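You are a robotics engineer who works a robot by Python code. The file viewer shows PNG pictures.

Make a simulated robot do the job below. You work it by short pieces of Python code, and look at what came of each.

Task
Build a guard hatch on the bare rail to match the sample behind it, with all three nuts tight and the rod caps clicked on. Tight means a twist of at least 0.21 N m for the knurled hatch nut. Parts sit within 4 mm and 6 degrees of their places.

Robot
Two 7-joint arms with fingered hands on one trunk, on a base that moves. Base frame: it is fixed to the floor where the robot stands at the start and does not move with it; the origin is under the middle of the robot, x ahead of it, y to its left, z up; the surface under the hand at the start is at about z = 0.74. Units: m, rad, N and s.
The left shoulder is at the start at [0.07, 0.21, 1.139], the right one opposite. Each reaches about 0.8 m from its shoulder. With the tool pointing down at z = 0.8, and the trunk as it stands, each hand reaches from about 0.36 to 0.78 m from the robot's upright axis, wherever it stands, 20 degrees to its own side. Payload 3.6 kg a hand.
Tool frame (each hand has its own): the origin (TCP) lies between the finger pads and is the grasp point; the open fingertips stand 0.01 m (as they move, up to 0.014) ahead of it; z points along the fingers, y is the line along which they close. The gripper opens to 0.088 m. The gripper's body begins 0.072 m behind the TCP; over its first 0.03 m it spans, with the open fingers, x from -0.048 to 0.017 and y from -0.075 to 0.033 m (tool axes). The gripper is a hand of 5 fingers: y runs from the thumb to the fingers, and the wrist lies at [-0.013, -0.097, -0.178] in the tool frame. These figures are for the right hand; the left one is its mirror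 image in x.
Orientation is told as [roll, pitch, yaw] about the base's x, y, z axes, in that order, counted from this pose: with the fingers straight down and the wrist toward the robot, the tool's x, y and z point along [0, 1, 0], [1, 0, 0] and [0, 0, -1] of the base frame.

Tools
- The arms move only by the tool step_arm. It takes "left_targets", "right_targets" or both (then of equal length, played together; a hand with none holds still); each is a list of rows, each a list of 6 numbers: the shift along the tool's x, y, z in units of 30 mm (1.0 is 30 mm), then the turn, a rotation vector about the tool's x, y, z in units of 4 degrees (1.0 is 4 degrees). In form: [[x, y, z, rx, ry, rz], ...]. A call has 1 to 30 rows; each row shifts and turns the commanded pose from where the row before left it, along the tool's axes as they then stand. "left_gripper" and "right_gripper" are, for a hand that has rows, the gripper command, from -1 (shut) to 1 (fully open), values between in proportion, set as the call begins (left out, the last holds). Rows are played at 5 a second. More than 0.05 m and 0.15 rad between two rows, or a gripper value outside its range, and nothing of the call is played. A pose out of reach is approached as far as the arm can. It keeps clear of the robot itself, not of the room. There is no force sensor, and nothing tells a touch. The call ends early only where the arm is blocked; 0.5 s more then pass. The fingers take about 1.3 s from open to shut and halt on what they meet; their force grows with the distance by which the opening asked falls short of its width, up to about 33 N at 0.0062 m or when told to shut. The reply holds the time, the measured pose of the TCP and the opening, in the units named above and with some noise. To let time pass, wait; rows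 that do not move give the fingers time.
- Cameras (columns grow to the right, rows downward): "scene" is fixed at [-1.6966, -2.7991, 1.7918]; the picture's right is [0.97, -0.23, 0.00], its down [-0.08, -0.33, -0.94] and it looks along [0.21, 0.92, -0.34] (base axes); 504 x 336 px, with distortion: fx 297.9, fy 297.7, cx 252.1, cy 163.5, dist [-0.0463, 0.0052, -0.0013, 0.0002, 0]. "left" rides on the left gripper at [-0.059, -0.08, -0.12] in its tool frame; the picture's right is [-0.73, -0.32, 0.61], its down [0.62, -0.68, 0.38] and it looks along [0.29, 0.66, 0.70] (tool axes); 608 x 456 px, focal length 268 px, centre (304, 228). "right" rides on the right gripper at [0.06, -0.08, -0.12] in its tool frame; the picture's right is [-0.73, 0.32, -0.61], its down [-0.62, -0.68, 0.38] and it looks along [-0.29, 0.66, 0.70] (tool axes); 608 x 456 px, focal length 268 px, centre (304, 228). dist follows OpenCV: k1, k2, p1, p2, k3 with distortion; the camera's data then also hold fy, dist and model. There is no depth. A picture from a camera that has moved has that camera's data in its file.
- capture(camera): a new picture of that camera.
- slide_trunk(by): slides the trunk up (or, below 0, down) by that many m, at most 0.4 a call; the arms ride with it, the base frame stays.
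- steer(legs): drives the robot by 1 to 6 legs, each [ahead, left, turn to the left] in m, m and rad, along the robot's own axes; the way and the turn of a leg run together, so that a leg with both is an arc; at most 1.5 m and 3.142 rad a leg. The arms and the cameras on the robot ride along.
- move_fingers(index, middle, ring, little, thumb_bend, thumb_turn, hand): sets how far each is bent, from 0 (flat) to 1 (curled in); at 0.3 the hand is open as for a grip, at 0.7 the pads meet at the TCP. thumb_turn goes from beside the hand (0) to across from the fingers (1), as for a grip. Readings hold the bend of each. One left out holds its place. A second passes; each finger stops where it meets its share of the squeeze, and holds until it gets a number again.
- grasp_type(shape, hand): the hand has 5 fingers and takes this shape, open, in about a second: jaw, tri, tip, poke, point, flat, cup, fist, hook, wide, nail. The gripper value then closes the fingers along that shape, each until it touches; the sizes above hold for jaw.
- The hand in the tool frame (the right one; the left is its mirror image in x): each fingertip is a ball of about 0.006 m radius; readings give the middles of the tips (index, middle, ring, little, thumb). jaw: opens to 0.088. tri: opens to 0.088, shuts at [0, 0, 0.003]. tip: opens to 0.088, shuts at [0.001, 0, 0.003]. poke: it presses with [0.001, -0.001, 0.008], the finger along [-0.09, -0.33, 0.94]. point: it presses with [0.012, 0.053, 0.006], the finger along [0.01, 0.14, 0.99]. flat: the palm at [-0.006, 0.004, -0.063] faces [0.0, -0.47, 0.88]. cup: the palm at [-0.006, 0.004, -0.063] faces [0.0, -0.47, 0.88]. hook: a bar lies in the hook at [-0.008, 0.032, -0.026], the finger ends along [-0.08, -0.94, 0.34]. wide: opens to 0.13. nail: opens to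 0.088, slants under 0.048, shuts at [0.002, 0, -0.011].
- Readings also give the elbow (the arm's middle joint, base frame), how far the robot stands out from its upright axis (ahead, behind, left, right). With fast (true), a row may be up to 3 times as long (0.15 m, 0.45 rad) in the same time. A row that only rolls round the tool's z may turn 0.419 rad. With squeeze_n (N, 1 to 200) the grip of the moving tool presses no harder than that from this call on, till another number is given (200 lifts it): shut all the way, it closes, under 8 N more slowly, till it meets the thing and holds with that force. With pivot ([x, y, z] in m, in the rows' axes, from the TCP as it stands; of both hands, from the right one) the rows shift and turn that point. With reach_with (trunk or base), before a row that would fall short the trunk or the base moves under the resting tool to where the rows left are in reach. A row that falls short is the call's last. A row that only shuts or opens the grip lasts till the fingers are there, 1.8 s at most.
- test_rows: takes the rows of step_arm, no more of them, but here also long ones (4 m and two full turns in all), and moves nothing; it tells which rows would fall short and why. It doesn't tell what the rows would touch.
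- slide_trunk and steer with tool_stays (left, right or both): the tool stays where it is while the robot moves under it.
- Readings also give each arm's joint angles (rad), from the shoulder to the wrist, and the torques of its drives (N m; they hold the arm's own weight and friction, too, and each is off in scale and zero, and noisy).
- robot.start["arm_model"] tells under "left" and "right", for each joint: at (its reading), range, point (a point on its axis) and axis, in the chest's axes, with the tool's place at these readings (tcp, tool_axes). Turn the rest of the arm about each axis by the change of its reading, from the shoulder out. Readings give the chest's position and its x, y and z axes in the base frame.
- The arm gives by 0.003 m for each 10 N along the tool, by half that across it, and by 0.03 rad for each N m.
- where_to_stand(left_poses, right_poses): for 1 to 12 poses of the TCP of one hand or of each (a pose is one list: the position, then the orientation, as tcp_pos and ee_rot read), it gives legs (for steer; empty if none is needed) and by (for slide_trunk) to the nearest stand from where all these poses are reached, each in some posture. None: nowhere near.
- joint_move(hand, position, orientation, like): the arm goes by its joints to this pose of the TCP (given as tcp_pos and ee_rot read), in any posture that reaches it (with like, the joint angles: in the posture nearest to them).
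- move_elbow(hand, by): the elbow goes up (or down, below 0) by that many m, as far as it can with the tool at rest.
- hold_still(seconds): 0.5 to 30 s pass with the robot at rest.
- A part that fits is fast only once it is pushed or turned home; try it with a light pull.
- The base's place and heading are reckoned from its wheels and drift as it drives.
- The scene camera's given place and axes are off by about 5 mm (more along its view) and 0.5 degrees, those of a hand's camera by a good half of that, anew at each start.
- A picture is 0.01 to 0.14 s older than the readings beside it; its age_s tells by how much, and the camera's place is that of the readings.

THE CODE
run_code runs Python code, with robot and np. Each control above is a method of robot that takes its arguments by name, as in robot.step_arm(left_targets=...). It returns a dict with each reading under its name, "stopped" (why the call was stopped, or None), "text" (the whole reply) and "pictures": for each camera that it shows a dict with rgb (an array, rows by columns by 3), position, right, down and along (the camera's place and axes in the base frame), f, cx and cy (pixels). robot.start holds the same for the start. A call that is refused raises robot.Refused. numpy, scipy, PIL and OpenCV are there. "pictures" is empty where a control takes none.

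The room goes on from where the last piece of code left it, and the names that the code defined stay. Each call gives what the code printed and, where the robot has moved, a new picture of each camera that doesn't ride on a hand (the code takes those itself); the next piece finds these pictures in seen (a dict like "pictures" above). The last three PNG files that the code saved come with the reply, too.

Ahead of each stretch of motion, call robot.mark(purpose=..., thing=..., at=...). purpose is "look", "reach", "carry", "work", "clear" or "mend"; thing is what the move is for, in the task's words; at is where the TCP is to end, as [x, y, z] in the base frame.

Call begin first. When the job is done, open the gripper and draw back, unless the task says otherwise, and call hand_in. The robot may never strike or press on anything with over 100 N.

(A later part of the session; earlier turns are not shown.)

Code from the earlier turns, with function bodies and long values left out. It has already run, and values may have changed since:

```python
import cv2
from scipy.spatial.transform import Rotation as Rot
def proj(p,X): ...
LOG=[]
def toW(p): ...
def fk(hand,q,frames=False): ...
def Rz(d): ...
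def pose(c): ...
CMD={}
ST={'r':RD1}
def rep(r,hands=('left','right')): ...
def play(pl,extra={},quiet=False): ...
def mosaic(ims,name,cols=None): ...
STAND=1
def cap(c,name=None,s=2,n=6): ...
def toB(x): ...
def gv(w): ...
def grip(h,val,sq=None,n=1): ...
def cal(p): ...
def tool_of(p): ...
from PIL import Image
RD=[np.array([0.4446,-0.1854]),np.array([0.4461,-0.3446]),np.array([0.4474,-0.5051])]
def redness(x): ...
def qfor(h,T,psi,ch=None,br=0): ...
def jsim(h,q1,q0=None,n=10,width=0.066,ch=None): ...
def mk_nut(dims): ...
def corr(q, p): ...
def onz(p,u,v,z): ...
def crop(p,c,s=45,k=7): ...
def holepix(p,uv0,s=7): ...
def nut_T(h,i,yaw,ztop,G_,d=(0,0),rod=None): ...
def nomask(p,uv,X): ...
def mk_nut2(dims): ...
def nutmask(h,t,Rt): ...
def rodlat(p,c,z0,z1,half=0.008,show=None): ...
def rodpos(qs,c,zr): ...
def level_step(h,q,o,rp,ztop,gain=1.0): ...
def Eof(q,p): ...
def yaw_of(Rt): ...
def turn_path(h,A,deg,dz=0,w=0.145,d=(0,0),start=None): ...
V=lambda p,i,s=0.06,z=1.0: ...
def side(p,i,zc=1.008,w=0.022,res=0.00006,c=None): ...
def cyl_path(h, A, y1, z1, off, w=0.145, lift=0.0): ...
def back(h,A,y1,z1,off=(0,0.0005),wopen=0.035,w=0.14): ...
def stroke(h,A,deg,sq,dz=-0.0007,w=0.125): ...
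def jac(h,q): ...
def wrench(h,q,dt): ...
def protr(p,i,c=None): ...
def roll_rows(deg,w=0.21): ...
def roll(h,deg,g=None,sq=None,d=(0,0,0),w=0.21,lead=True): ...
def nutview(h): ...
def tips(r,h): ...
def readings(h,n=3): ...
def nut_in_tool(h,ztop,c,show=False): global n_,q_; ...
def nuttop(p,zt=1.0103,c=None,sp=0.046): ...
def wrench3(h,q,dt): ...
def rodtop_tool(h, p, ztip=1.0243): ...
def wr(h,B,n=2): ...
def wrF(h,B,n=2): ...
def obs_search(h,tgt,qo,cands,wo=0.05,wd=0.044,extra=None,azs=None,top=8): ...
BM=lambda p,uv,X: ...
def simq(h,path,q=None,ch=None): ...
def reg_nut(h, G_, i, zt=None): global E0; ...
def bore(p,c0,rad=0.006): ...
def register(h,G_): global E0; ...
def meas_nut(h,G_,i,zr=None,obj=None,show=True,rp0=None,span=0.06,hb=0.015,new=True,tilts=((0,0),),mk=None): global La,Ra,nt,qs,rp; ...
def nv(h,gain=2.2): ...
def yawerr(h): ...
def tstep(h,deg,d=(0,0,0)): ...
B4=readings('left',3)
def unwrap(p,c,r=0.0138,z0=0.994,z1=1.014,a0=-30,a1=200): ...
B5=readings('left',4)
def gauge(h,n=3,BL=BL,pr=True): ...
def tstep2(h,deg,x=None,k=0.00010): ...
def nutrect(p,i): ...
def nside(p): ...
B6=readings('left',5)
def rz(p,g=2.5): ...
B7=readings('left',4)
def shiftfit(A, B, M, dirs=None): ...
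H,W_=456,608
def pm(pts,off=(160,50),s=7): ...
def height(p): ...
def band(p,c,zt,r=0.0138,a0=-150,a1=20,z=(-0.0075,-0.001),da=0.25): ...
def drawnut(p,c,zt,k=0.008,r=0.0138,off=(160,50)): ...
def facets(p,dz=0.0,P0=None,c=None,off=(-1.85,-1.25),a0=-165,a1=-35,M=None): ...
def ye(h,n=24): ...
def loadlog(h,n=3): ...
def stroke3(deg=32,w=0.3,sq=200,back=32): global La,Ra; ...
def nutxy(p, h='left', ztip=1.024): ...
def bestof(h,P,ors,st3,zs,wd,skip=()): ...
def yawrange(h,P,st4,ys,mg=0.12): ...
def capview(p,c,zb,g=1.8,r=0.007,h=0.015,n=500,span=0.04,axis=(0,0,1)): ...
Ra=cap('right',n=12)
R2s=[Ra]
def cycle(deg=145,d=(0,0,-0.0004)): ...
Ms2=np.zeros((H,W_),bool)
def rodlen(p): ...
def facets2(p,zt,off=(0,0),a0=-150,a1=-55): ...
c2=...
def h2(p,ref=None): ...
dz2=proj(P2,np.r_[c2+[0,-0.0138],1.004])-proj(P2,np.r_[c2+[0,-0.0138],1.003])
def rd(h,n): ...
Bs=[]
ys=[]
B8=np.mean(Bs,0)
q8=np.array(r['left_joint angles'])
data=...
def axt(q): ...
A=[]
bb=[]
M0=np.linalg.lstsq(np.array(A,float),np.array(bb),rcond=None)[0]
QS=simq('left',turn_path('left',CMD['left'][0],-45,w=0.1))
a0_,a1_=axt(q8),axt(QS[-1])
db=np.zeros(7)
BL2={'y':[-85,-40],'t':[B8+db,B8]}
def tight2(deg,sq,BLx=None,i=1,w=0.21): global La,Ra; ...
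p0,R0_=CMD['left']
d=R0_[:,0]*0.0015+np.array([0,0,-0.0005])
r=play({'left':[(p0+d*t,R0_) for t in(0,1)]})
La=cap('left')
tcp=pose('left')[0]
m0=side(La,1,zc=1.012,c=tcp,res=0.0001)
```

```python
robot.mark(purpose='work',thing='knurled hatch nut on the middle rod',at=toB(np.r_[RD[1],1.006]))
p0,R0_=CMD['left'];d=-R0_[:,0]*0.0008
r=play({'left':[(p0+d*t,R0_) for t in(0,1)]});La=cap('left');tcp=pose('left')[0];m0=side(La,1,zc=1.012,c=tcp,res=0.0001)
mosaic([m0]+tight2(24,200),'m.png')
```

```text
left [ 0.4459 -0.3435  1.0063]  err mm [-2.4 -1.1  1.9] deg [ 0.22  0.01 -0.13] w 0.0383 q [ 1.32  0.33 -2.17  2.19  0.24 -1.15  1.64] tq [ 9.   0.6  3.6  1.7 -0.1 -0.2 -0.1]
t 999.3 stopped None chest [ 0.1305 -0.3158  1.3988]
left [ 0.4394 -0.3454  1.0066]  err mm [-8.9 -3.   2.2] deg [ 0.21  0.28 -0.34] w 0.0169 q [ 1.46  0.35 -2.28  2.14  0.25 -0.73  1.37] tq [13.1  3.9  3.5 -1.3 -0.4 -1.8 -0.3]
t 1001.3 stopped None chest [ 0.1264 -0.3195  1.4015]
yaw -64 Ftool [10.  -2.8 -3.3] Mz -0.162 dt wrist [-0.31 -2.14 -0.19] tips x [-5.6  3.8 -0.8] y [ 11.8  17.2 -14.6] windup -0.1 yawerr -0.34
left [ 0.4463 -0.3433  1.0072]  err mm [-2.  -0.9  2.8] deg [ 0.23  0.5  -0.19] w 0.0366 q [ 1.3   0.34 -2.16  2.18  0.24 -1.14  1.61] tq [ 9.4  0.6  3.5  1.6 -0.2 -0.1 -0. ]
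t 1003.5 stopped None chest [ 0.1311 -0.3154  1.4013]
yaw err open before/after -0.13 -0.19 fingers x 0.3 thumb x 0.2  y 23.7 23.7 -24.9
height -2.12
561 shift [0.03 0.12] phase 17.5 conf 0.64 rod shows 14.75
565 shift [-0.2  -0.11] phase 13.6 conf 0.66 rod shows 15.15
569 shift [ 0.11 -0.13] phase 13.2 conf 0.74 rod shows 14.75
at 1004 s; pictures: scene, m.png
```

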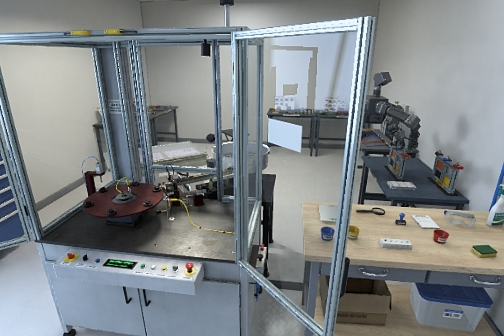

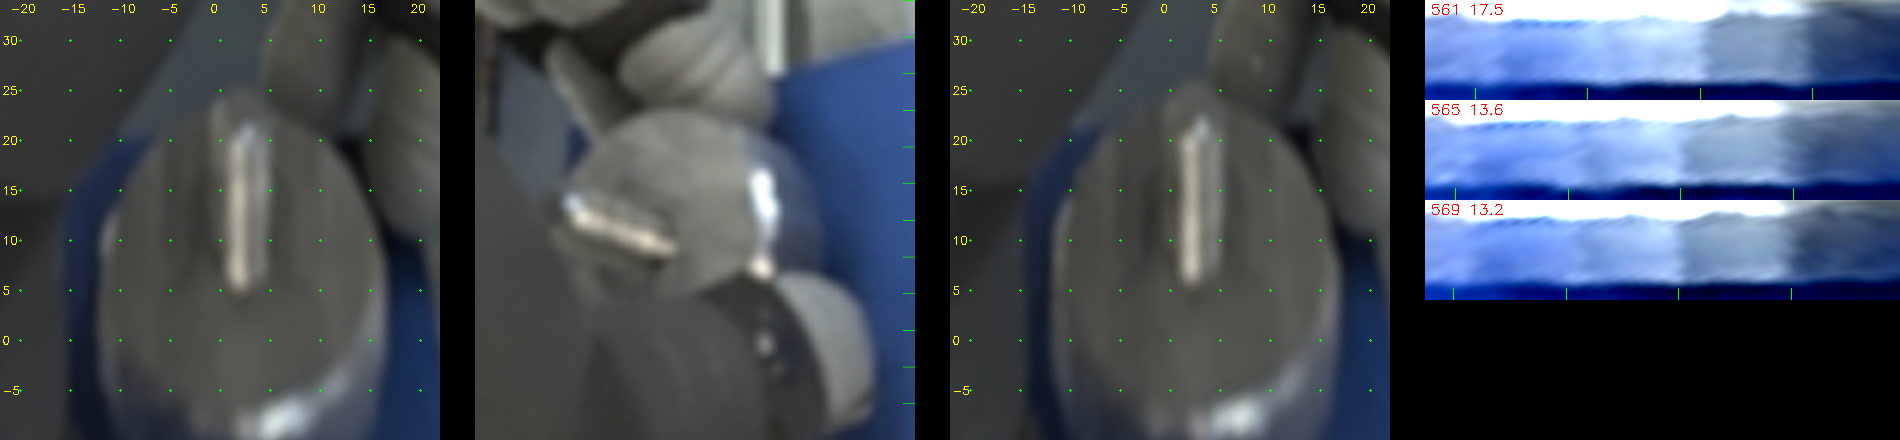

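```python
def raw(c): 
    p=dict(robot.capture(camera=c)['pictures'][c]);p=toW(p);p['cam']=c;p['stand']=STAND;LOG.append(p);p['id']=len(LOG)-1;return p
def tight3(deg=20,sq=200,BLx=None,i=1,obs=True):
    global La,Ra
    y0=yawerr('left');p0,R0_=CMD['left']
    r1=robot.step_arm(left_targets=[[0]*6],left_gripper=-1,squeeze_n=sq);a=raw('right') if obs else None
    r2=robot.step_arm(left_targets=roll_rows(-deg,0.21));l=raw('left');b=raw('right') if obs else None
    r3=robot.step_arm(left_targets=[[0]*6]+roll_rows(deg,0.21),left_gripper=gv(0.037))
    for nm,r,yy in(('closed',r1,0),('twisted',r2,-deg)):
        CMD['left']=(p0,Rz(yy)@R0_);ST['r']=r;tq=np.array(r['left_joint torques']);T=np.array(r['left_fingertips'])*1e3
        y=yaw_of(CMD['left'][1]);B=BLx or BL2;y=y+360*round((np.mean(B['y'])-y)/360);dt=tq-np.array([np.interp(y,B['y'],[t[k] for t in B['t']]) for k in range(7)])
        J=jac('left',r['left_joint angles']);Rt=CMD['left'][1];Jt=np.vstack([Rt.T@J[:3],Rt.T@J[3:]]);Jt[0]+=0.003*Jt[4];Jt[1]-=0.003*Jt[3]
        sg=np.array([1,1,.8,.8,.15,.15,.04]);A=np.vstack([Jt[[0,1,2,5]].T/sg[:,None],np.diag([1/20,1/20,1/6,1/1])]);x=np.linalg.lstsq(A,np.r_[dt/sg,np.zeros(4)],rcond=None)[0]
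        print(nm,'t',r['time_s'],'F',x[:3].round(1),'Mz %.2f'%x[3],'dt',dt[4:].round(2),'tips',T[[0,1,4],:2].round(1).tolist())
    L_=cal(l);yl=np.degrees(Rot.from_matrix(tool_of(L_)[1]@CMD['left'][1].T).as_rotvec())[2]
    CMD['left']=(p0,R0_);rep(r3,('left',));print('yaw err: open %.2f loaded %.2f open %.2f'%(y0,yl,yawerr('left')),tips(r3,'left'))
    La=L_;n1=cv2.resize(nv('left',1.5),(440,440));La=cap('left');tcp=pose('left')[0];ims=[n1,side(La,i,zc=1.012,c=tcp,res=0.0001)]
    if obs:
        Ra=cap('right',n=12);R2s.append(Ra);ims.append(np.vstack([facets2(p,1.0112)[0] for p in (R2s[-2],cal(a),cal(b),Ra)]))
    return ims
robot.mark(purpose='work',thing='knurled hatch nut on the middle rod',at=toB(np.r_[RD[1],1.006]))
p0,R0_=CMD['left'];d=R0_[:,0]*0.0018+np.array([0,0,-0.0005])
r=play({'left':[(p0+d*t,R0_) for t in(0,1)]});La=cap('left');tcp=pose('left')[0];m0=side(La,1,zc=1.012,c=tcp,res=0.0001)
mosaic([m0]+tight3(20),'m.png')
```

```text
left [ 0.4468 -0.3405  1.0064]  err mm [-2.7  0.5  2.5] deg [ 0.21  0.43 -0.25] w 0.0366 q [ 1.3   0.35 -2.16  2.18  0.24 -1.14  1.61] tq [10.   1.3  3.5  1.3 -0.2  0.  -0.1]
t 1004.1 stopped None chest [ 0.1312 -0.3153  1.4013]
closed t 1005.5 F [-3.6  1.5  1.4] Mz 0.05 dt [-0.15  0.77  0.08] tips [[-7.8, 16.9], [7.3, 13.1], [-0.4, -16.0]]
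twisted t 1006.7 F [ -8.1 -11.5  -0.4] Mz 0.20 dt [ 1.66  1.58 -0.02] tips [[-7.6, 11.2], [7.5, 6.2], [8.9, 4.8]]
left [ 0.448 -0.342  1.006]  err mm [-1.5 -1.   2.1] deg [ 0.35  0.17 -0.32] w 0.0386 q [ 1.3   0.35 -2.16  2.18  0.23 -1.14  1.61] tq [ 9.1  0.6  3.4  1.4 -0.2 -0.1 -0. ]
t 1009.5 stopped None chest [ 0.1302 -0.3153  1.4011]
yaw err: open -0.25 loaded 0.01 open -0.32 fingers x 0.2 thumb x 0.2  y 24.5 23.5 -24.9
569 shift [ 0.11 -0.13] phase 13.2 conf 0.74 rod shows 14.75
571 shift [0.03 0.18] phase 14.8 conf 0.42 rod shows 14.85
573 shift [-2.2  -3.91] phase 13.2 conf 0.46 rod shows 14.75
575 shift [0.11 0.03] phase 1.0 conf 0.55 rod shows 14.60
at 1010 s; pictures: scene, m.png
```

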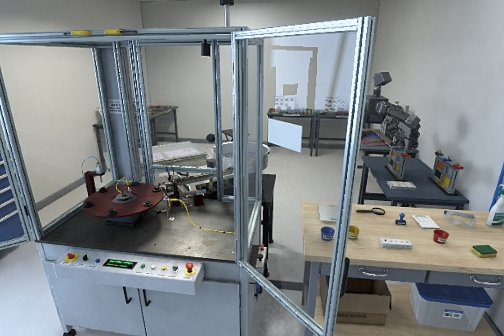

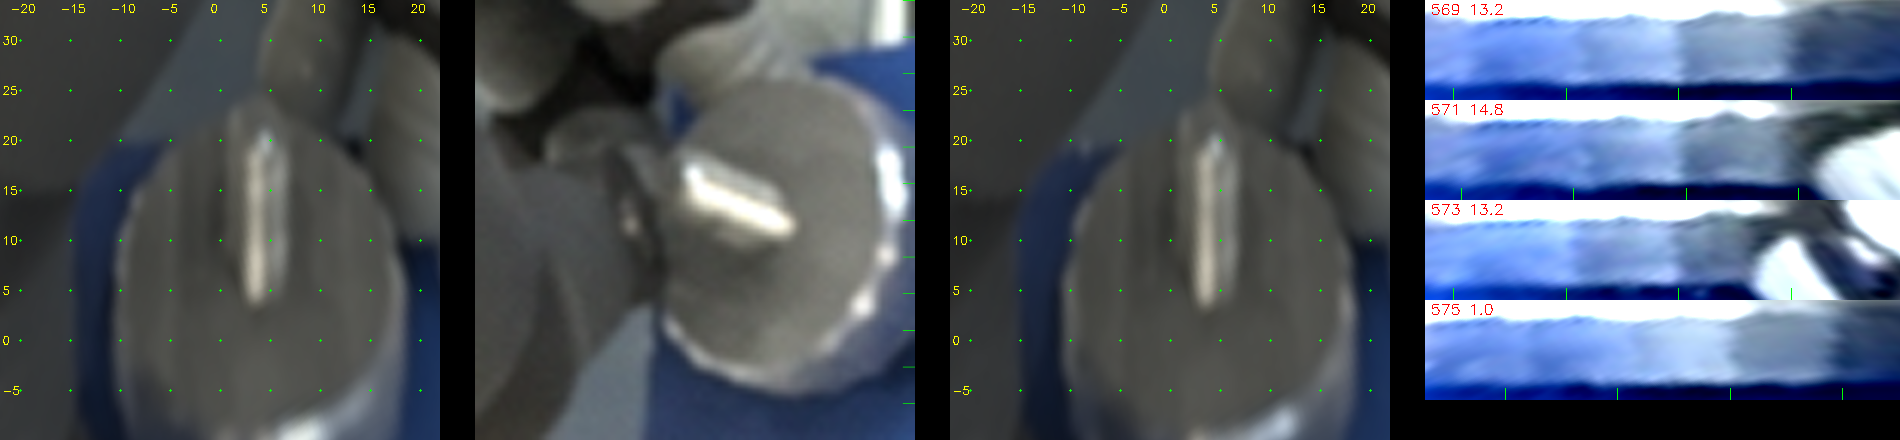

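```python
def wrenchL(r,B):
    tq=np.array(r['left_joint torques']);T=np.array(r['left_fingertips'])*1e3
    y=yaw_of(CMD['left'][1]);y=y+360*round((np.mean(B['y'])-y)/360);dt=tq-np.array([np.interp(y,B['y'],[t[k] for t in B['t']]) for k in range(7)])
    J=jac('left',r['left_joint angles']);Rt=CMD['left'][1];Jt=np.vstack([Rt.T@J[:3],Rt.T@J[3:]]);Jt[0]+=0.003*Jt[4];Jt[1]-=0.003*Jt[3]
    sg=np.array([1,1,.8,.8,.15,.15,.04]);A=np.vstack([Jt[[0,1,2,5]].T/sg[:,None],np.diag([1/20,1/20,1/6,1/1])]);x=np.linalg.lstsq(A,np.r_[dt/sg,np.zeros(4)],rcond=None)[0]
    print('t',r['time_s'],'yaw %.0f'%y,'F',x[:3].round(1),'Mz %.2f'%x[3],'dt',dt[4:].round(2),'w',r['left_width'],'tips',T[[0,1,4],:2].round(1).tolist(),end=' ');return x
def twist(degs,w=0.016,B=None,obs=True):
    global La
    B=B or BL2;p0,R0_=CMD['left'];log=[];print('open yaw err %.2f'%yawerr('left'));yy=0
    if w is not None:
        r=robot.step_arm(left_targets=[[0]*6],left_gripper=gv(w),squeeze_n=200);log.append((r,0,raw('left'),raw('right') if obs else None))
    for dg in degs:
        r=robot.step_arm(left_targets=roll_rows(-dg,0.21));yy-=dg;log.append((r,yy,raw('left'),raw('right') if obs else None))
    ims=[];fs=[]
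    for r,yy,l,b in log:
        CMD['left']=(p0,Rz(yy)@R0_);ST['r']=r;wrenchL(r,B);La=cal(l);print('yawerr %.2f'%np.degrees(Rot.from_matrix(tool_of(La)[1]@CMD['left'][1].T).as_rotvec())[2])
        ims.append(cv2.resize(nv('left',1.5),(440,440)))
        if obs: fs.append(facets2(cal(b),1.0112)[0])
    return ims+([np.vstack(fs)] if obs else [])
robot.mark(purpose='work',thing='knurled hatch nut on the middle rod',at=toB(np.r_[RD[1],1.006]))
p0,R0_=CMD['left'];d=-R0_[:,0]*0.001
r=play({'left':[(p0+d*t,R0_) for t in(0,1)]});La=cap('left');tcp=pose('left')[0];m0=side(La,1,zc=1.012,c=tcp,res=0.0001)
mosaic([m0]+twist([18]),'m.png')
```

```text
left [ 0.4466 -0.3419  1.0051]  err mm [-2.2 -0.1  1.2] deg [ 0.34  0.11 -0.41] w 0.0386 q [ 1.29  0.35 -2.16  2.18  0.23 -1.14  1.61] tq [ 8.8  0.4  3.2  1.4 -0.1 -0.1 -0. ]
t 1010.1 stopped None chest [ 0.1303 -0.3151  1.4011]
open yaw err -0.41
t 1011.3 yaw -40 F [-1.3  3.2  0.3] Mz 0.03 dt [-0.51  0.21  0.04] w 0.0168 tips [[-14.1, 14.1], [12.1, 9.6], [0.1, -14.7]] yawerr -0.35
578 shift [0.47 1.58] phase 6.0 conf 0.44 rod shows 15.00
t 1012.8 yaw -58 F [-2.6  0.4  0.8] Mz 0.12 dt [ 0.06  0.61 -0.02] w 0.0188 tips [[-4.1, 17.2], [7.1, 14.1], [-2.2, -16.1]] yawerr -0.09
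580 shift [-0.29 -0.26] phase 16.2 conf 0.38 rod shows 13.20
at 1013 s; pictures: scene, m.png
```

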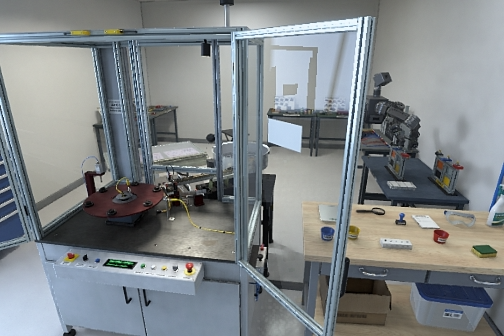

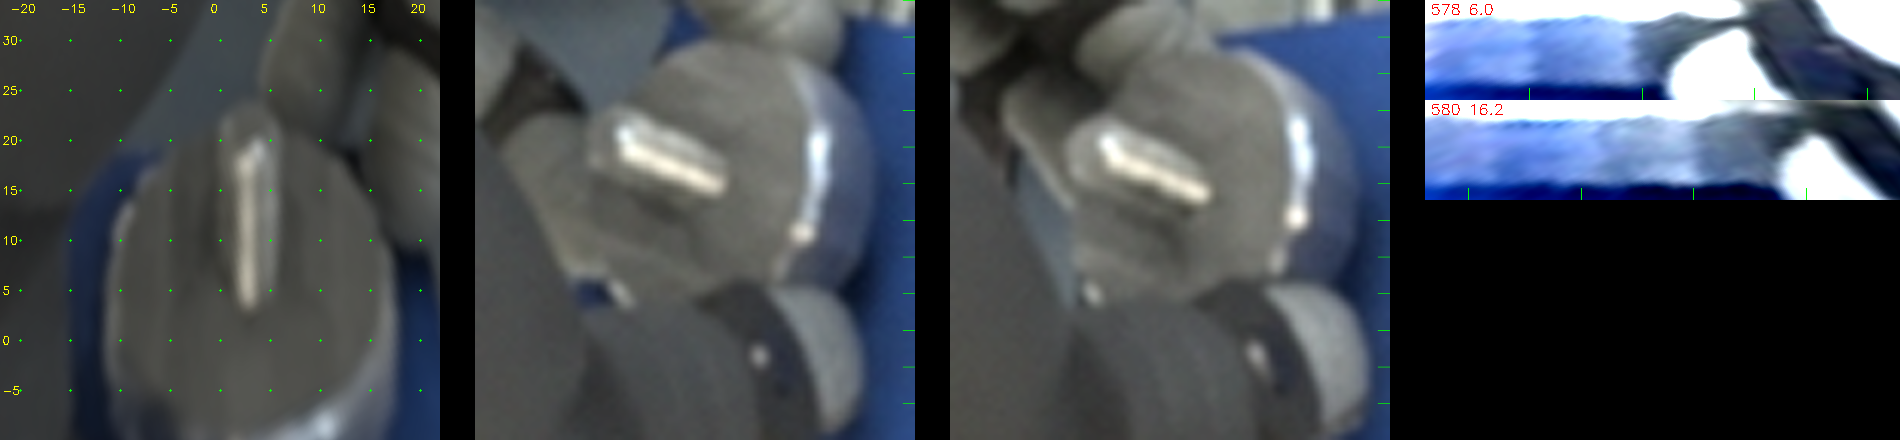

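```python
ims=[];fs=[]
for k in range(4):
    r=robot.hold_still(seconds=0.5);ST['r']=r;l=raw('left');b=raw('right');wrenchL(r,BL2);La=cal(l);print('yawerr %.2f'%np.degrees(Rot.from_matrix(tool_of(La)[1]@CMD['left'][1].T).as_rotvec())[2],r['left_bend'])
    ims.append(cv2.resize(nv('left',1.5),(360,360)));fs.append(b)
mosaic(ims+[np.vstack([facets2(cal(b),1.0112)[0] for b in fs])],'m.png',cols=3)
```

```text
t 1013.3 yaw -58 F [-0.2 -0.3  0.7] Mz 0.06 dt [ 0.07  0.09 -0.05] w 0.018 tips [[-6.9, 16.3], [7.2, 14.9], [0.1, -16.6]] yawerr -0.04 [0.6, 0.62, 1.0, 1.0, 0.6, 1.0]
t 1013.8 yaw -58 F [ 1.1 -1.5 -1.2] Mz -0.02 dt [ 0.02 -0.26 -0.03] w 0.0196 tips [[-8.2, 16.8], [7.2, 14.9], [0.1, -16.6]] yawerr -0.05 [0.6, 0.62, 1.0, 1.0, 0.6, 1.0]
t 1014.3 yaw -58 F [ 1.6 -0.8  0. ] Mz 0.03 dt [ 0.02 -0.32 -0.09] w 0.0189 tips [[-6.4, 16.3], [7.6, 14.8], [0.3, -16.0]] yawerr -0.08 [0.6, 0.62, 1.0, 1.0, 0.6, 1.0]
t 1014.8 yaw -58 F [ 1.8 -1.4 -0.9] Mz 0.02 dt [ 0.05 -0.36 -0.08] w 0.0192 tips [[-6.7, 17.3], [7.6, 14.8], [0.3, -16.8]] yawerr -0.08 [0.6, 0.62, 1.0, 1.0, 0.6, 1.0]
582 shift [0.73 0.33] phase 18.0 conf 0.32 rod shows 13.70
584 shift [ 0.26 -0.02] phase 15.5 conf 0.27 rod shows 13.75
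586 shift [ 0.29 -0.05] phase 18.8 conf 0.13 rod shows 13.75
588 shift [ 0.3  -0.18] phase 21.0 conf 0.19 rod shows 13.65
at 1015 s; pictures: scene, m.png
```

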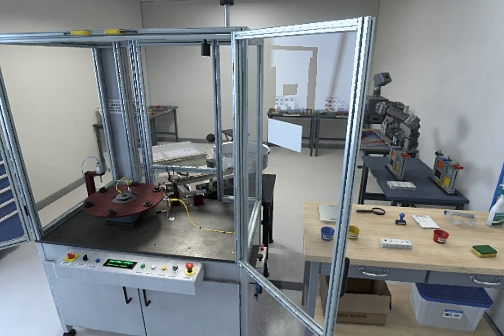

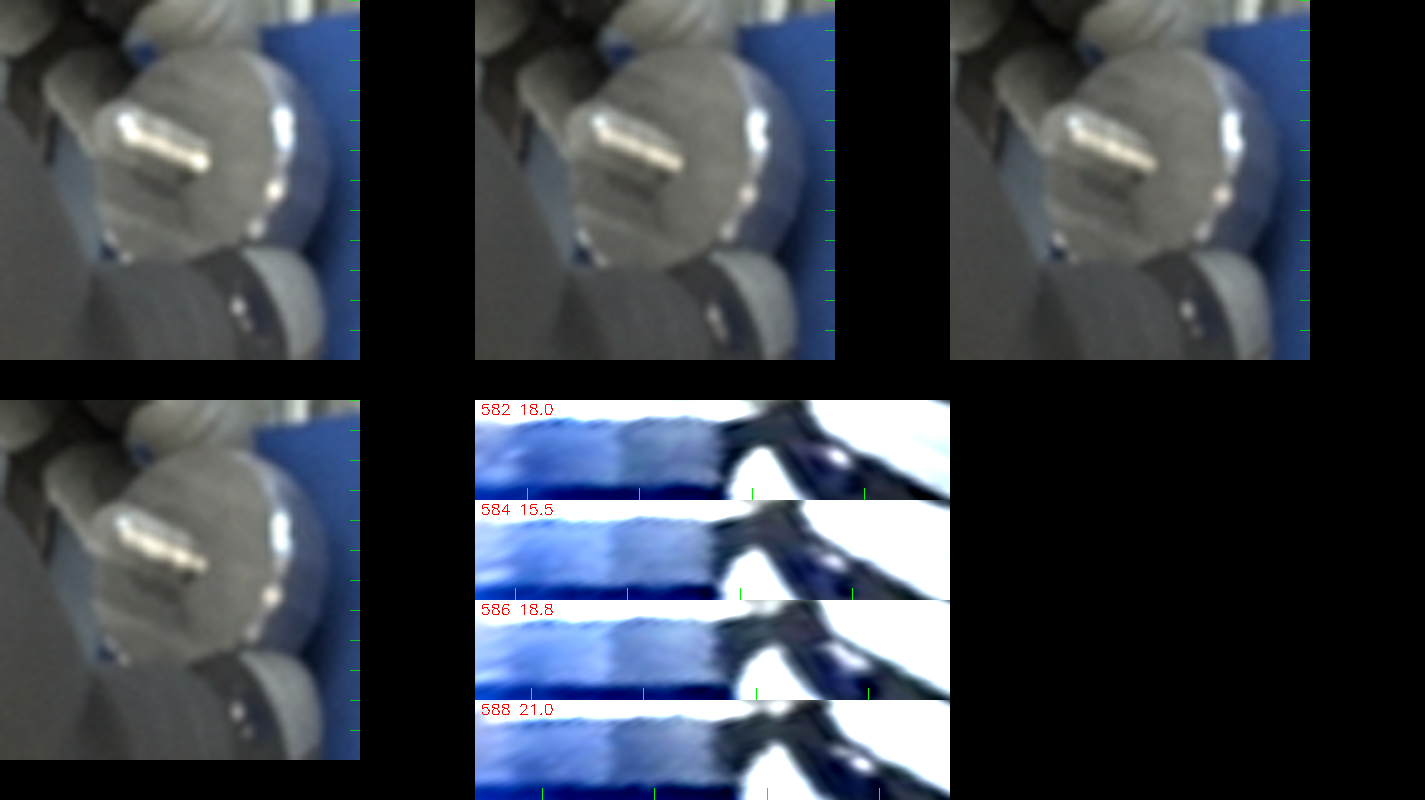

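```python
robot.mark(purpose='work',thing='knurled hatch nut on the middle rod',at=toB(np.r_[RD[1],1.006]))
BL2={'y':[-100,-85,-40],'t':[B8+db*1.2,B8+db,B8]}
ims=twist([34],w=None,obs=False)
for k in range(2):
    r=robot.hold_still(seconds=0.5);ST['r']=r;wrenchL(r,BL2);print('yawerr %.2f'%yawerr('left'))
r=roll('left',52,g=gv(0.037));Ra=cap('right',n=12);R2s.append(Ra);La=cap('left');tcp=pose('left')[0];print('height %.2f'%h2(Ra))
mosaic(ims+[side(La,1,zc=1.012,c=tcp,res=0.0001),np.vstack([facets2(p,1.0112)[0] for p in R2s[-3:]])],'m.png')
```

```text
open yaw err -0.08
t 1016.2 yaw -92 F [-9.4 -2.1 -2.7] Mz 0.22 dt [0.45 1.96 0.12] w 0.0187 tips [[-5.7, 17.6], [7.1, 11.6], [4.4, -13.3]] yawerr -0.04
t 1016.8 yaw -92 F [-10.3  -1.7  -3.2] Mz 0.24 dt [0.42 2.21 0.14] w 0.0177 tips [[-7.5, 18.1], [7.1, 11.6], [4.4, -13.3]] yawerr -0.14
t 1017.3 yaw -92 F [-9.5 -1.7 -2.5] Mz 0.13 dt [0.45 1.95 0.2 ] w 0.0188 tips [[-7.3, 17.6], [8.1, 12.6], [3.9, -14.1]] yawerr -0.32
left [ 0.4468 -0.3413  1.0062]  err mm [-2.   0.5  2.3] deg [ 0.22  0.14 -0.12] w 0.0383 q [ 1.3   0.35 -2.15  2.19  0.24 -1.15  1.61] tq [ 9.3  0.4  3.8  1.7 -0.2 -0.1 -0.1]
t 1020.2 stopped None chest [ 0.1301 -0.3157  1.3984]
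height -2.29
569 shift [ 0.11 -0.13] phase 13.2 conf 0.74 rod shows 14.75
575 shift [0.11 0.03] phase 1.0 conf 0.55 rod shows 14.60
590 shift [ 0.17 -0.07] phase 21.5 conf 0.51 rod shows 13.40
at 1020 s; pictures: scene, m.png
```

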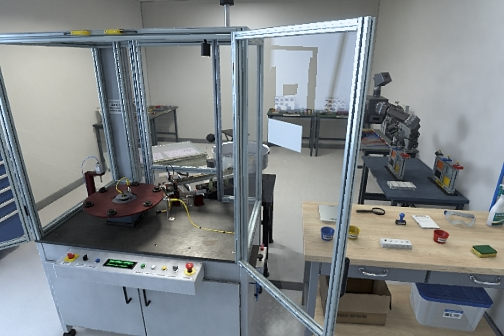

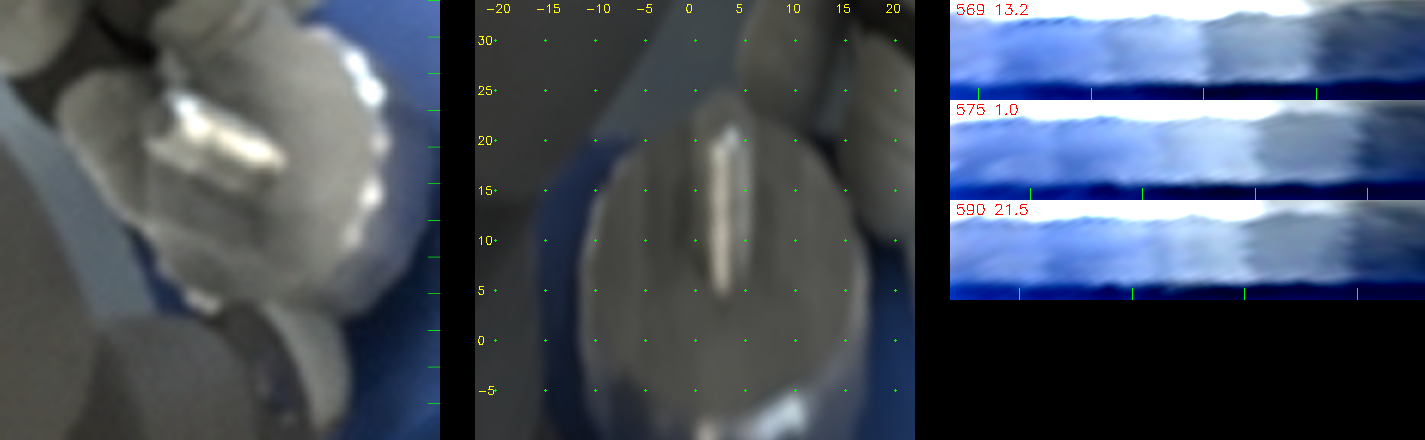

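```python
robot.mark(purpose='work',thing='knurled hatch nut on the middle rod',at=toB(np.r_[RD[1],1.006]))
p0,R0_=CMD['left'];d=-R0_[:,0]*0.0028
r=play({'left':[(p0+d*t,R0_) for t in(0,1)]});La=cap('left');tcp=pose('left')[0];m0=side(La,1,zc=1.012,c=tcp,res=0.0001)
mosaic([m0]+twist([16,16],w=0.015),'m.png',cols=3)
```

```text
left [ 0.4465 -0.3447  1.0051]  err mm [-0.4 -0.8  1.2] deg [ 0.19 -0.02 -0.26] w 0.0384 q [ 1.29  0.34 -2.15  2.18  0.24 -1.16  1.61] tq [ 9.2  0.6  3.6  1.6 -0.2 -0.2 -0.1]
t 1020.8 stopped None chest [ 0.1301 -0.3158  1.3984]
open yaw err -0.27
t 1022.3 yaw -40 F [-1.9  1.5  0.8] Mz 0.06 dt [-0.22  0.41  0.02] w 0.0208 tips [[-8.8, 14.2], [8.9, 14.8], [-1.0, -16.1]] yawerr -0.20
594 shift [0.28 0.42] phase 13.4 conf 0.40 rod shows 14.90
t 1023.6 yaw -56 F [ 3.4 -1.5 -0.8] Mz 0.02 dt [-0.02 -0.7  -0.14] w 0.0187 tips [[-7.4, 14.1], [8.1, 14.7], [-3.1, -16.1]] yawerr 0.05
596 shift [ 1.02 -0.14] phase 6.0 conf 0.17 rod shows 13.60
t 1024.8 yaw -72 F [ 6.7 -2.6 -1.2] Mz 0.12 dt [-0.26 -1.38 -0.33] w 0.018 tips [[-7.4, 14.1], [6.4, 14.6], [-5.6, -15.8]] yawerr 0.37
598 shift [ 0.91 -0.11] phase 13.0 conf 0.37 rod shows 13.95
at 1025 s; pictures: scene, m.png
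```

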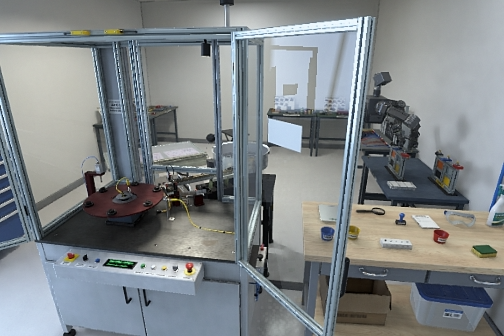

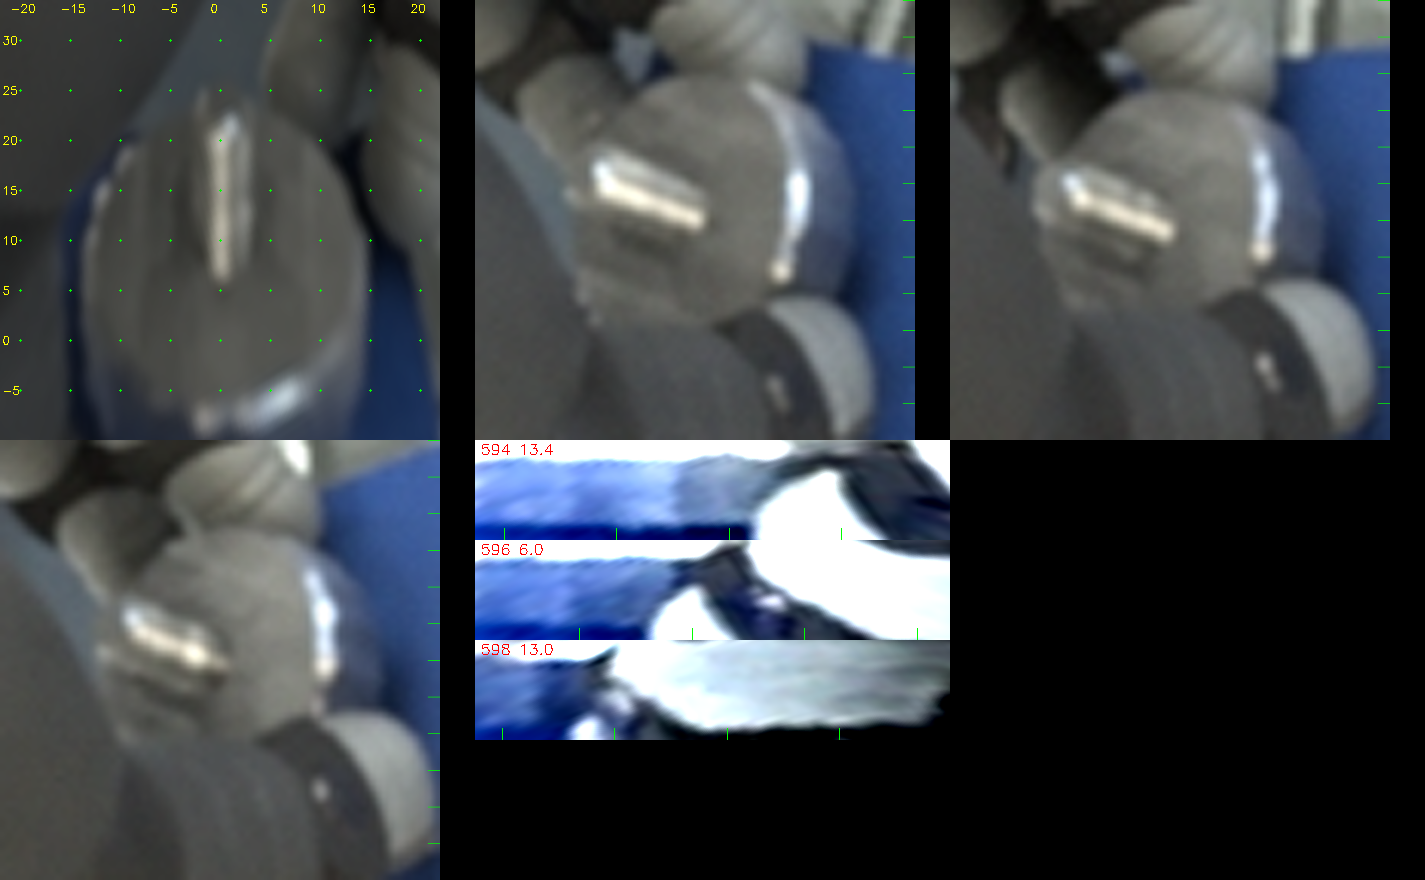

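```python
p0,R0_=CMD['left'];d=R0_[:,0]*0.001
r=play({'left':[(p0+d*t,Rz(-10*t)@R0_) for t in(0,0.5,1)]},quiet=True);l=raw('left');wrenchL(r,BL2);print('yawerr %.2f'%yawerr('left'));La=cal(l);ims=[cv2.resize(nv('left',1.5),(440,440))]
for k in range(2):
    r=robot.hold_still(seconds=0.5);ST['r']=r;wrenchL(r,BL2);print('yawerr %.2f'%yawerr('left'))
r=grip('left',gv(0.037));
for k in range(2):
    r=robot.hold_still(seconds=0.5);ST['r']=r;wrenchL(r,BL2);print('yawerr %.2f'%yawerr('left'))
La=cap('left');tcp=pose('left')[0];mosaic(ims+[side(La,1,zc=1.012,c=tcp,res=0.0001)],'m.png')
```

```text
t 1025.9 yaw -82 F [11.8 -3.6 -2. ] Mz -0.02 dt [-0.51 -2.49 -0.38] w 0.0186 tips [[-7.1, 13.1], [6.7, 15.8], [-3.2, -16.2]] yawerr 0.07
t 1026.4 yaw -82 F [15.8 -1.7  1.1] Mz -0.13 dt [-0.71 -3.41 -0.43] w 0.0182 tips [[-8.0, 11.3], [6.7, 15.8], [-2.5, -15.3]] yawerr -0.09
t 1026.9 yaw -82 F [15.3 -2.8 -1. ] Mz -0.14 dt [-0.69 -3.27 -0.4 ] w 0.0181 tips [[-8.0, 11.3], [6.7, 15.8], [-2.5, -15.3]] yawerr -0.10
left [ 0.4453 -0.3441  1.0054]  err mm [-2.7 -0.4  1.5] deg [ 0.02  0.13 -0.15] w 0.0379 q [ 1.56  0.3  -2.37  2.06  0.32 -0.42  1.16] tq [10.9  1.3  3.3  0.5  0.   0.2 -0.1]
t 1028.5 stopped None chest [ 0.1299 -0.3156  1.4018]
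[[-0.0079, 0.0252, 0.0024], [0.0067, 0.0252, 0.003], [0.0213, -0.0055, -0.0471], [0.0301, -0.007, -0.0527], [-0.0003, -0.0251, 0.0027]] [0.53, 0.53, 0.95, 0.97, 0.53, 1.0]
t 1029.0 yaw -82 F [ 1.6 -0.2 -0.4] Mz -0.07 dt [ 0.   -0.34  0.  ] w 0.0379 tips [[-7.9, 25.2], [6.7, 25.2], [-0.3, -25.1]] yawerr -0.15
t 1029.6 yaw -82 F [ 1.6 -0.1  0.1] Mz -0.09 dt [-0.02 -0.37  0.02] w 0.0379 tips [[-7.9, 25.2], [6.7, 25.2], [-0.3, -25.1]] yawerr -0.15
at 1030 s; pictures: scene, m.png
```

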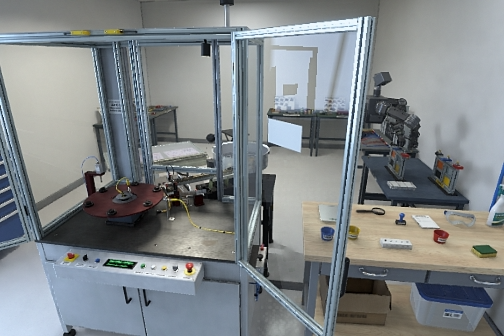

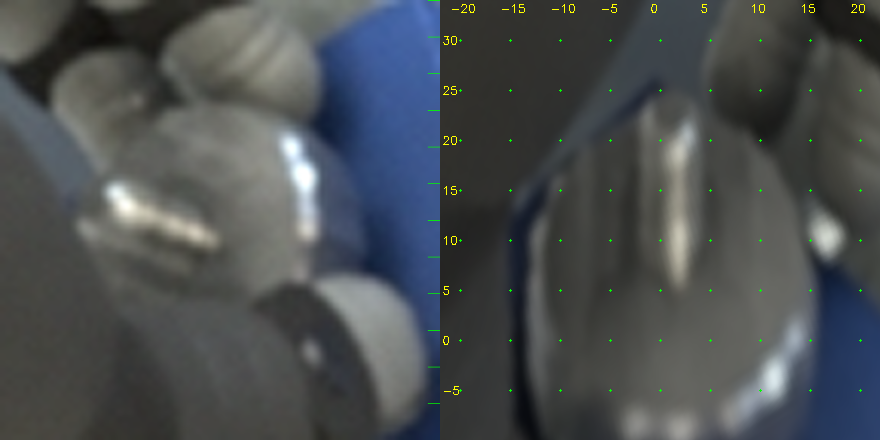

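```python
robot.mark(purpose='work',thing='knurled hatch nut on the middle rod',at=toB(np.r_[RD[1],1.006]))
BL2={'y':[-100,-82,-40],'t':[B8+db*0.75,B8+db*0.55,B8]}
r=roll('left',42,lead=False);Ra=cap('right',n=12);R2s.append(Ra);La=cap('left');tcp=pose('left')[0];m0=side(La,1,zc=1.012,c=tcp,res=0.0001)
def brisk(deg=32,w=0.015,wr_=0.3,B=None,back=True):
    global La
    B=B or BL2;p0,R0_=CMD['left'];print('open yaw err %.2f'%yawerr('left'))
    r=robot.step_arm(left_targets=[[0]*6]+roll_rows(-deg,wr_),left_gripper=gv(w),squeeze_n=200);l=raw('left')
    r3=robot.step_arm(left_targets=[[0]*6]+(roll_rows(deg,0.21) if back else []),left_gripper=gv(0.037))
    CMD['left']=(p0,Rz(-deg)@R0_);ST['r']=r;wrenchL(r,B);La=cal(l);print('yawerr %.2f'%np.degrees(Rot.from_matrix(tool_of(La)[1]@CMD['left'][1].T).as_rotvec())[2])
    im=cv2.resize(nv('left',1.5),(440,440))
    if back: CMD['left']=(p0,R0_)
    rep(r3,('left',));return im
im=brisk()
Ra=cap('right',n=12);R2s.append(Ra);La=cap('left');tcp=pose('left')[0]
mosaic([m0,im,side(La,1,zc=1.012,c=tcp,res=0.0001),np.vstack([facets2(p,1.0112)[0] for p in R2s[-3:]])],'m.png')
```

```text
left [ 0.4465 -0.3448  1.0061]  err mm [-1.5 -1.2  2.2] deg [ 0.14  0.01 -0.01] w 0.0379 q [ 1.27  0.35 -2.14  2.18  0.23 -1.16  1.59] tq [ 9.3  0.5  3.5  1.6 -0.2 -0.1 -0. ]
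t 1031.1 stopped None chest [ 0.1298 -0.3157  1.402 ]
open yaw err -0.01
t 1033.2 yaw -72 F [ 2.8  0.9 -0.5] Mz 0.05 dt [-0.24 -0.42 -0.12] w 0.0196 tips [[-6.7, 15.2], [7.1, 14.9], [-4.5, -16.8]] yawerr 0.11
left [ 0.4464 -0.3441  1.0056]  err mm [-1.5 -0.5  1.7] deg [ 0.23  0.17 -0.11] w 0.0382 q [ 1.27  0.35 -2.13  2.18  0.23 -1.16  1.58] tq [ 9.1  0.6  3.5  1.7 -0.2 -0.1 -0.1]
t 1035.6 stopped None chest [ 0.131  -0.3157  1.4003]
590 shift [ 0.17 -0.07] phase 21.5 conf 0.51 rod shows 13.40
601 shift [ 0.26 -0.26] phase 12.3 conf 0.56 rod shows 15.05
604 shift [ 0.39 -0.44] phase 10.5 conf 0.63 rod shows 14.85
at 1036 s; pictures: scene, m.png
```

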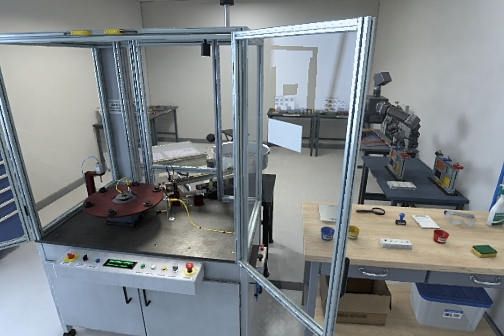

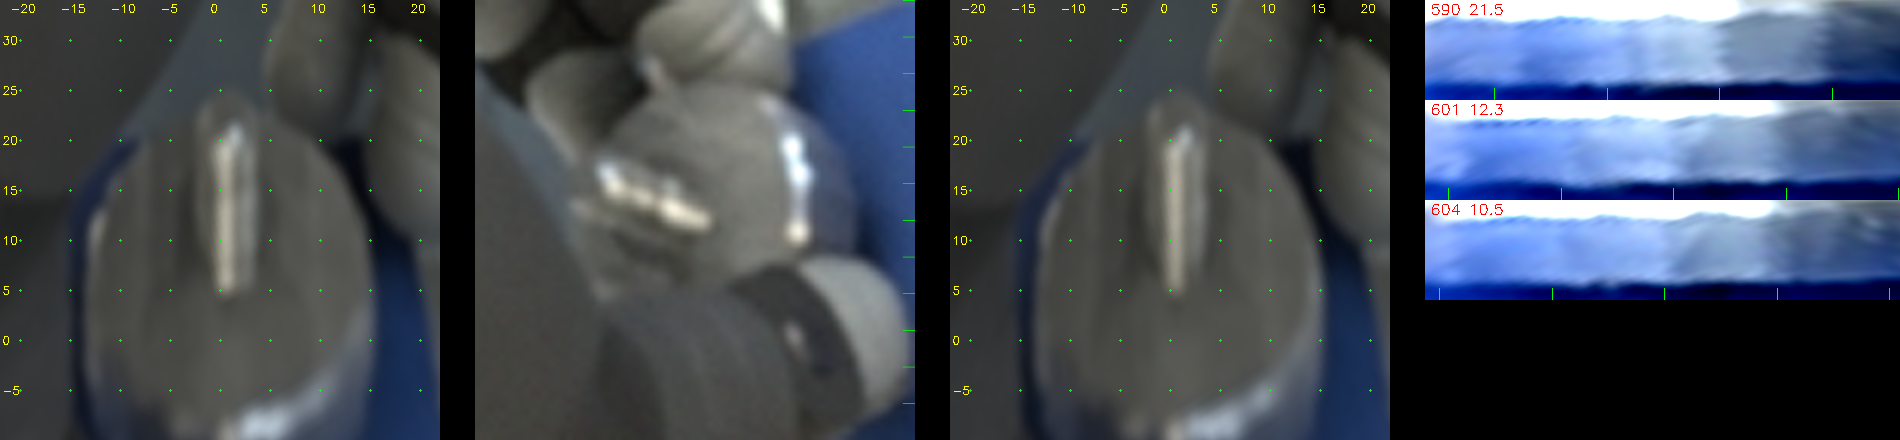

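```python
robot.mark(purpose='work',thing='knurled hatch nut on the middle rod',at=toB(np.r_[RD[1],1.006]))
p0,R0_=CMD['left'];d=R0_[:,0]*0.0008
r=play({'left':[(p0+d*t,R0_) for t in(0,1)]});La=cap('left');tcp=pose('left')[0];m0=side(La,1,zc=1.012,c=tcp,res=0.0001)
im=brisk(43,w=0.014)
Ra=cap('right',n=12);R2s.append(Ra);La=cap('left');tcp=pose('left')[0]
mosaic([m0,im,side(La,1,zc=1.012,c=tcp,res=0.0001),np.vstack([facets2(p,1.0112)[0] for p in R2s[-3:]])],'m.png')
```

```text
left [ 0.4461 -0.3441  1.0055]  err mm [-2.3 -1.1  1.6] deg [ 0.24  0.13 -0.13] w 0.0382 q [ 1.26  0.35 -2.13  2.18  0.23 -1.16  1.58] tq [ 9.4  0.5  3.7  1.6 -0.2  0.1 -0.1]
t 1035.9 stopped None chest [ 0.1309 -0.3155  1.4003]
open yaw err -0.13
t 1038.0 yaw -83 F [ 2.5 -2.  -2.7] Mz 0.12 dt [-0.05 -0.34 -0.18] w 0.0187 tips [[-8.8, 14.6], [8.1, 15.1], [-8.4, -13.4]] yawerr 0.20
left [ 0.4485 -0.3437  1.0052]  err mm [ 0.1 -0.6  1.3] deg [ 0.26  0.05 -0.23] w 0.038 q [ 1.26  0.36 -2.12  2.18  0.24 -1.16  1.57] tq [ 9.   0.8  3.8  1.3 -0.2 -0.1 -0.1]
t 1040.6 stopped None chest [ 0.1309 -0.3155  1.3984]
601 shift [ 0.26 -0.26] phase 12.3 conf 0.56 rod shows 15.05
604 shift [ 0.39 -0.44] phase 10.5 conf 0.63 rod shows 14.85
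608 shift [ 0.35 -0.08] phase 5.1 conf 0.43 rod shows 13.40
at 1041 s; pictures: scene, m.png
```

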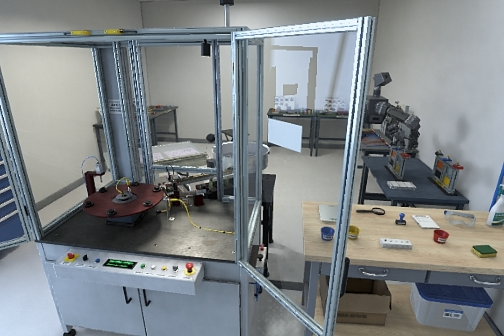

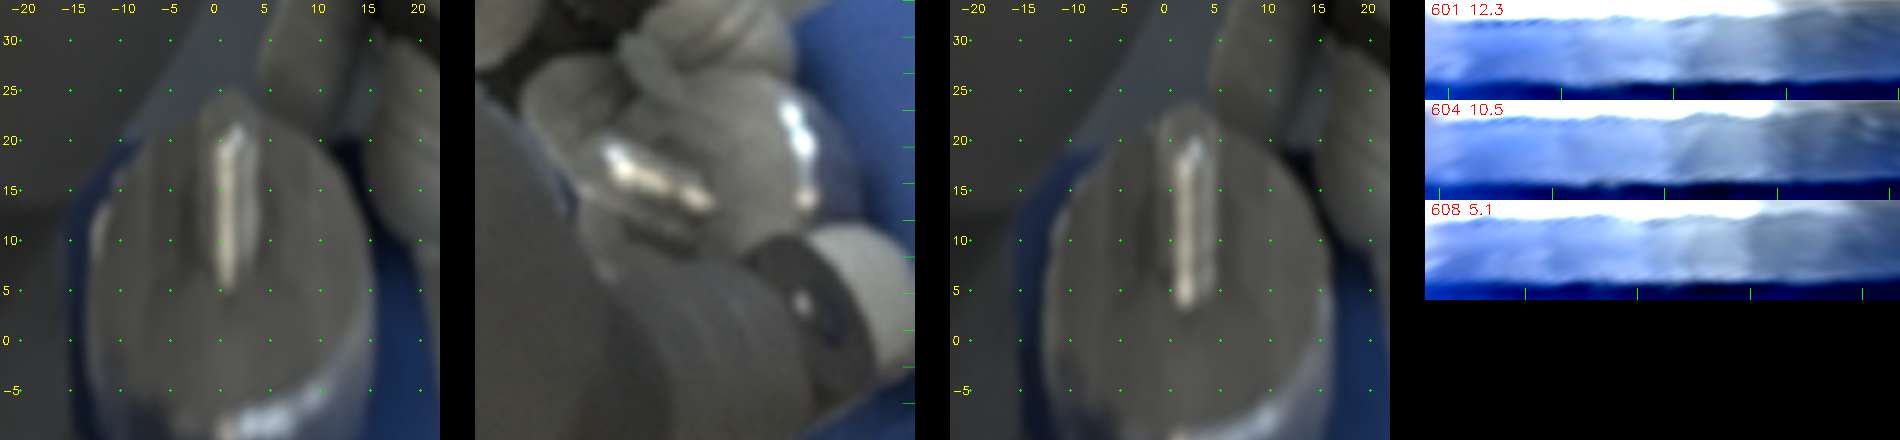

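```python
ref2=cal(LOG[556])
def mk_mask(P,z0,z1,a0,a1,r=0.0138):
    M=np.zeros((H,W_),np.uint8);A_=np.radians(np.arange(a0,a1,2.))
    for zz in np.arange(z0,z1,0.0003):
        for uv in proj(P,np.c_[c2[0]+r*np.cos(A_),c2[1]+r*np.sin(A_),zz+0*A_]): M[int(round(uv[1])),int(round(uv[0]))]=1
    return M>0
Ma=mk_mask(ref2,0.999,1.016,-160,-40);Mtip=np.zeros((H,W_),bool);u_,v_=proj(ref2,np.r_[c2,1.0255]).round().astype(int);Mtip[v_-4:v_+5,u_-5:u_+5]=True
for p in R2s[8:]:
    s0=shiftfit(ref2['rgb'],p['rgb'],Ms2);s1=shiftfit(ref2['rgb'],p['rgb'],Ma);s2=shiftfit(ref2['rgb'],p['rgb'],Mtip)
    print(p['id'],'vs plate %.2f vs rod tip %.2f'%((s1-s0)@dz2/(dz2@dz2),(s1-s2)@dz2/(dz2@dz2)))
im=np.clip(np.asarray(ref2['rgb'])*1.8,0,255).astype(np.uint8).copy();im[Ma,0]=160;im[Mtip,1]=200;im[Ms2,2]=255
Image.fromarray(cv2.resize(im[0:160,40:260],None,fx=6,fy=6,interpolation=cv2.INTER_NEAREST)).save('m.png')
```

```text
552 vs plate 0.86 vs rod tip 0.73
554 vs plate 0.20 vs rod tip 0.19
555 vs plate -0.04 vs rod tip -0.08
556 vs plate 0.00 vs rod tip 0.00
561 vs plate -0.02 vs rod tip 0.01
565 vs plate -0.36 vs rod tip -0.16
569 vs plate -0.10 vs rod tip -0.05
575 vs plate 0.08 vs rod tip -0.10
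590 vs plate 0.04 vs rod tip 0.07
601 vs plate -0.12 vs rod tip -0.37
604 vs plate -0.17 vs rod tip -0.29
608 vs plate -0.02 vs rod tip -0.19
at 1041 s; pictures: m.png
```

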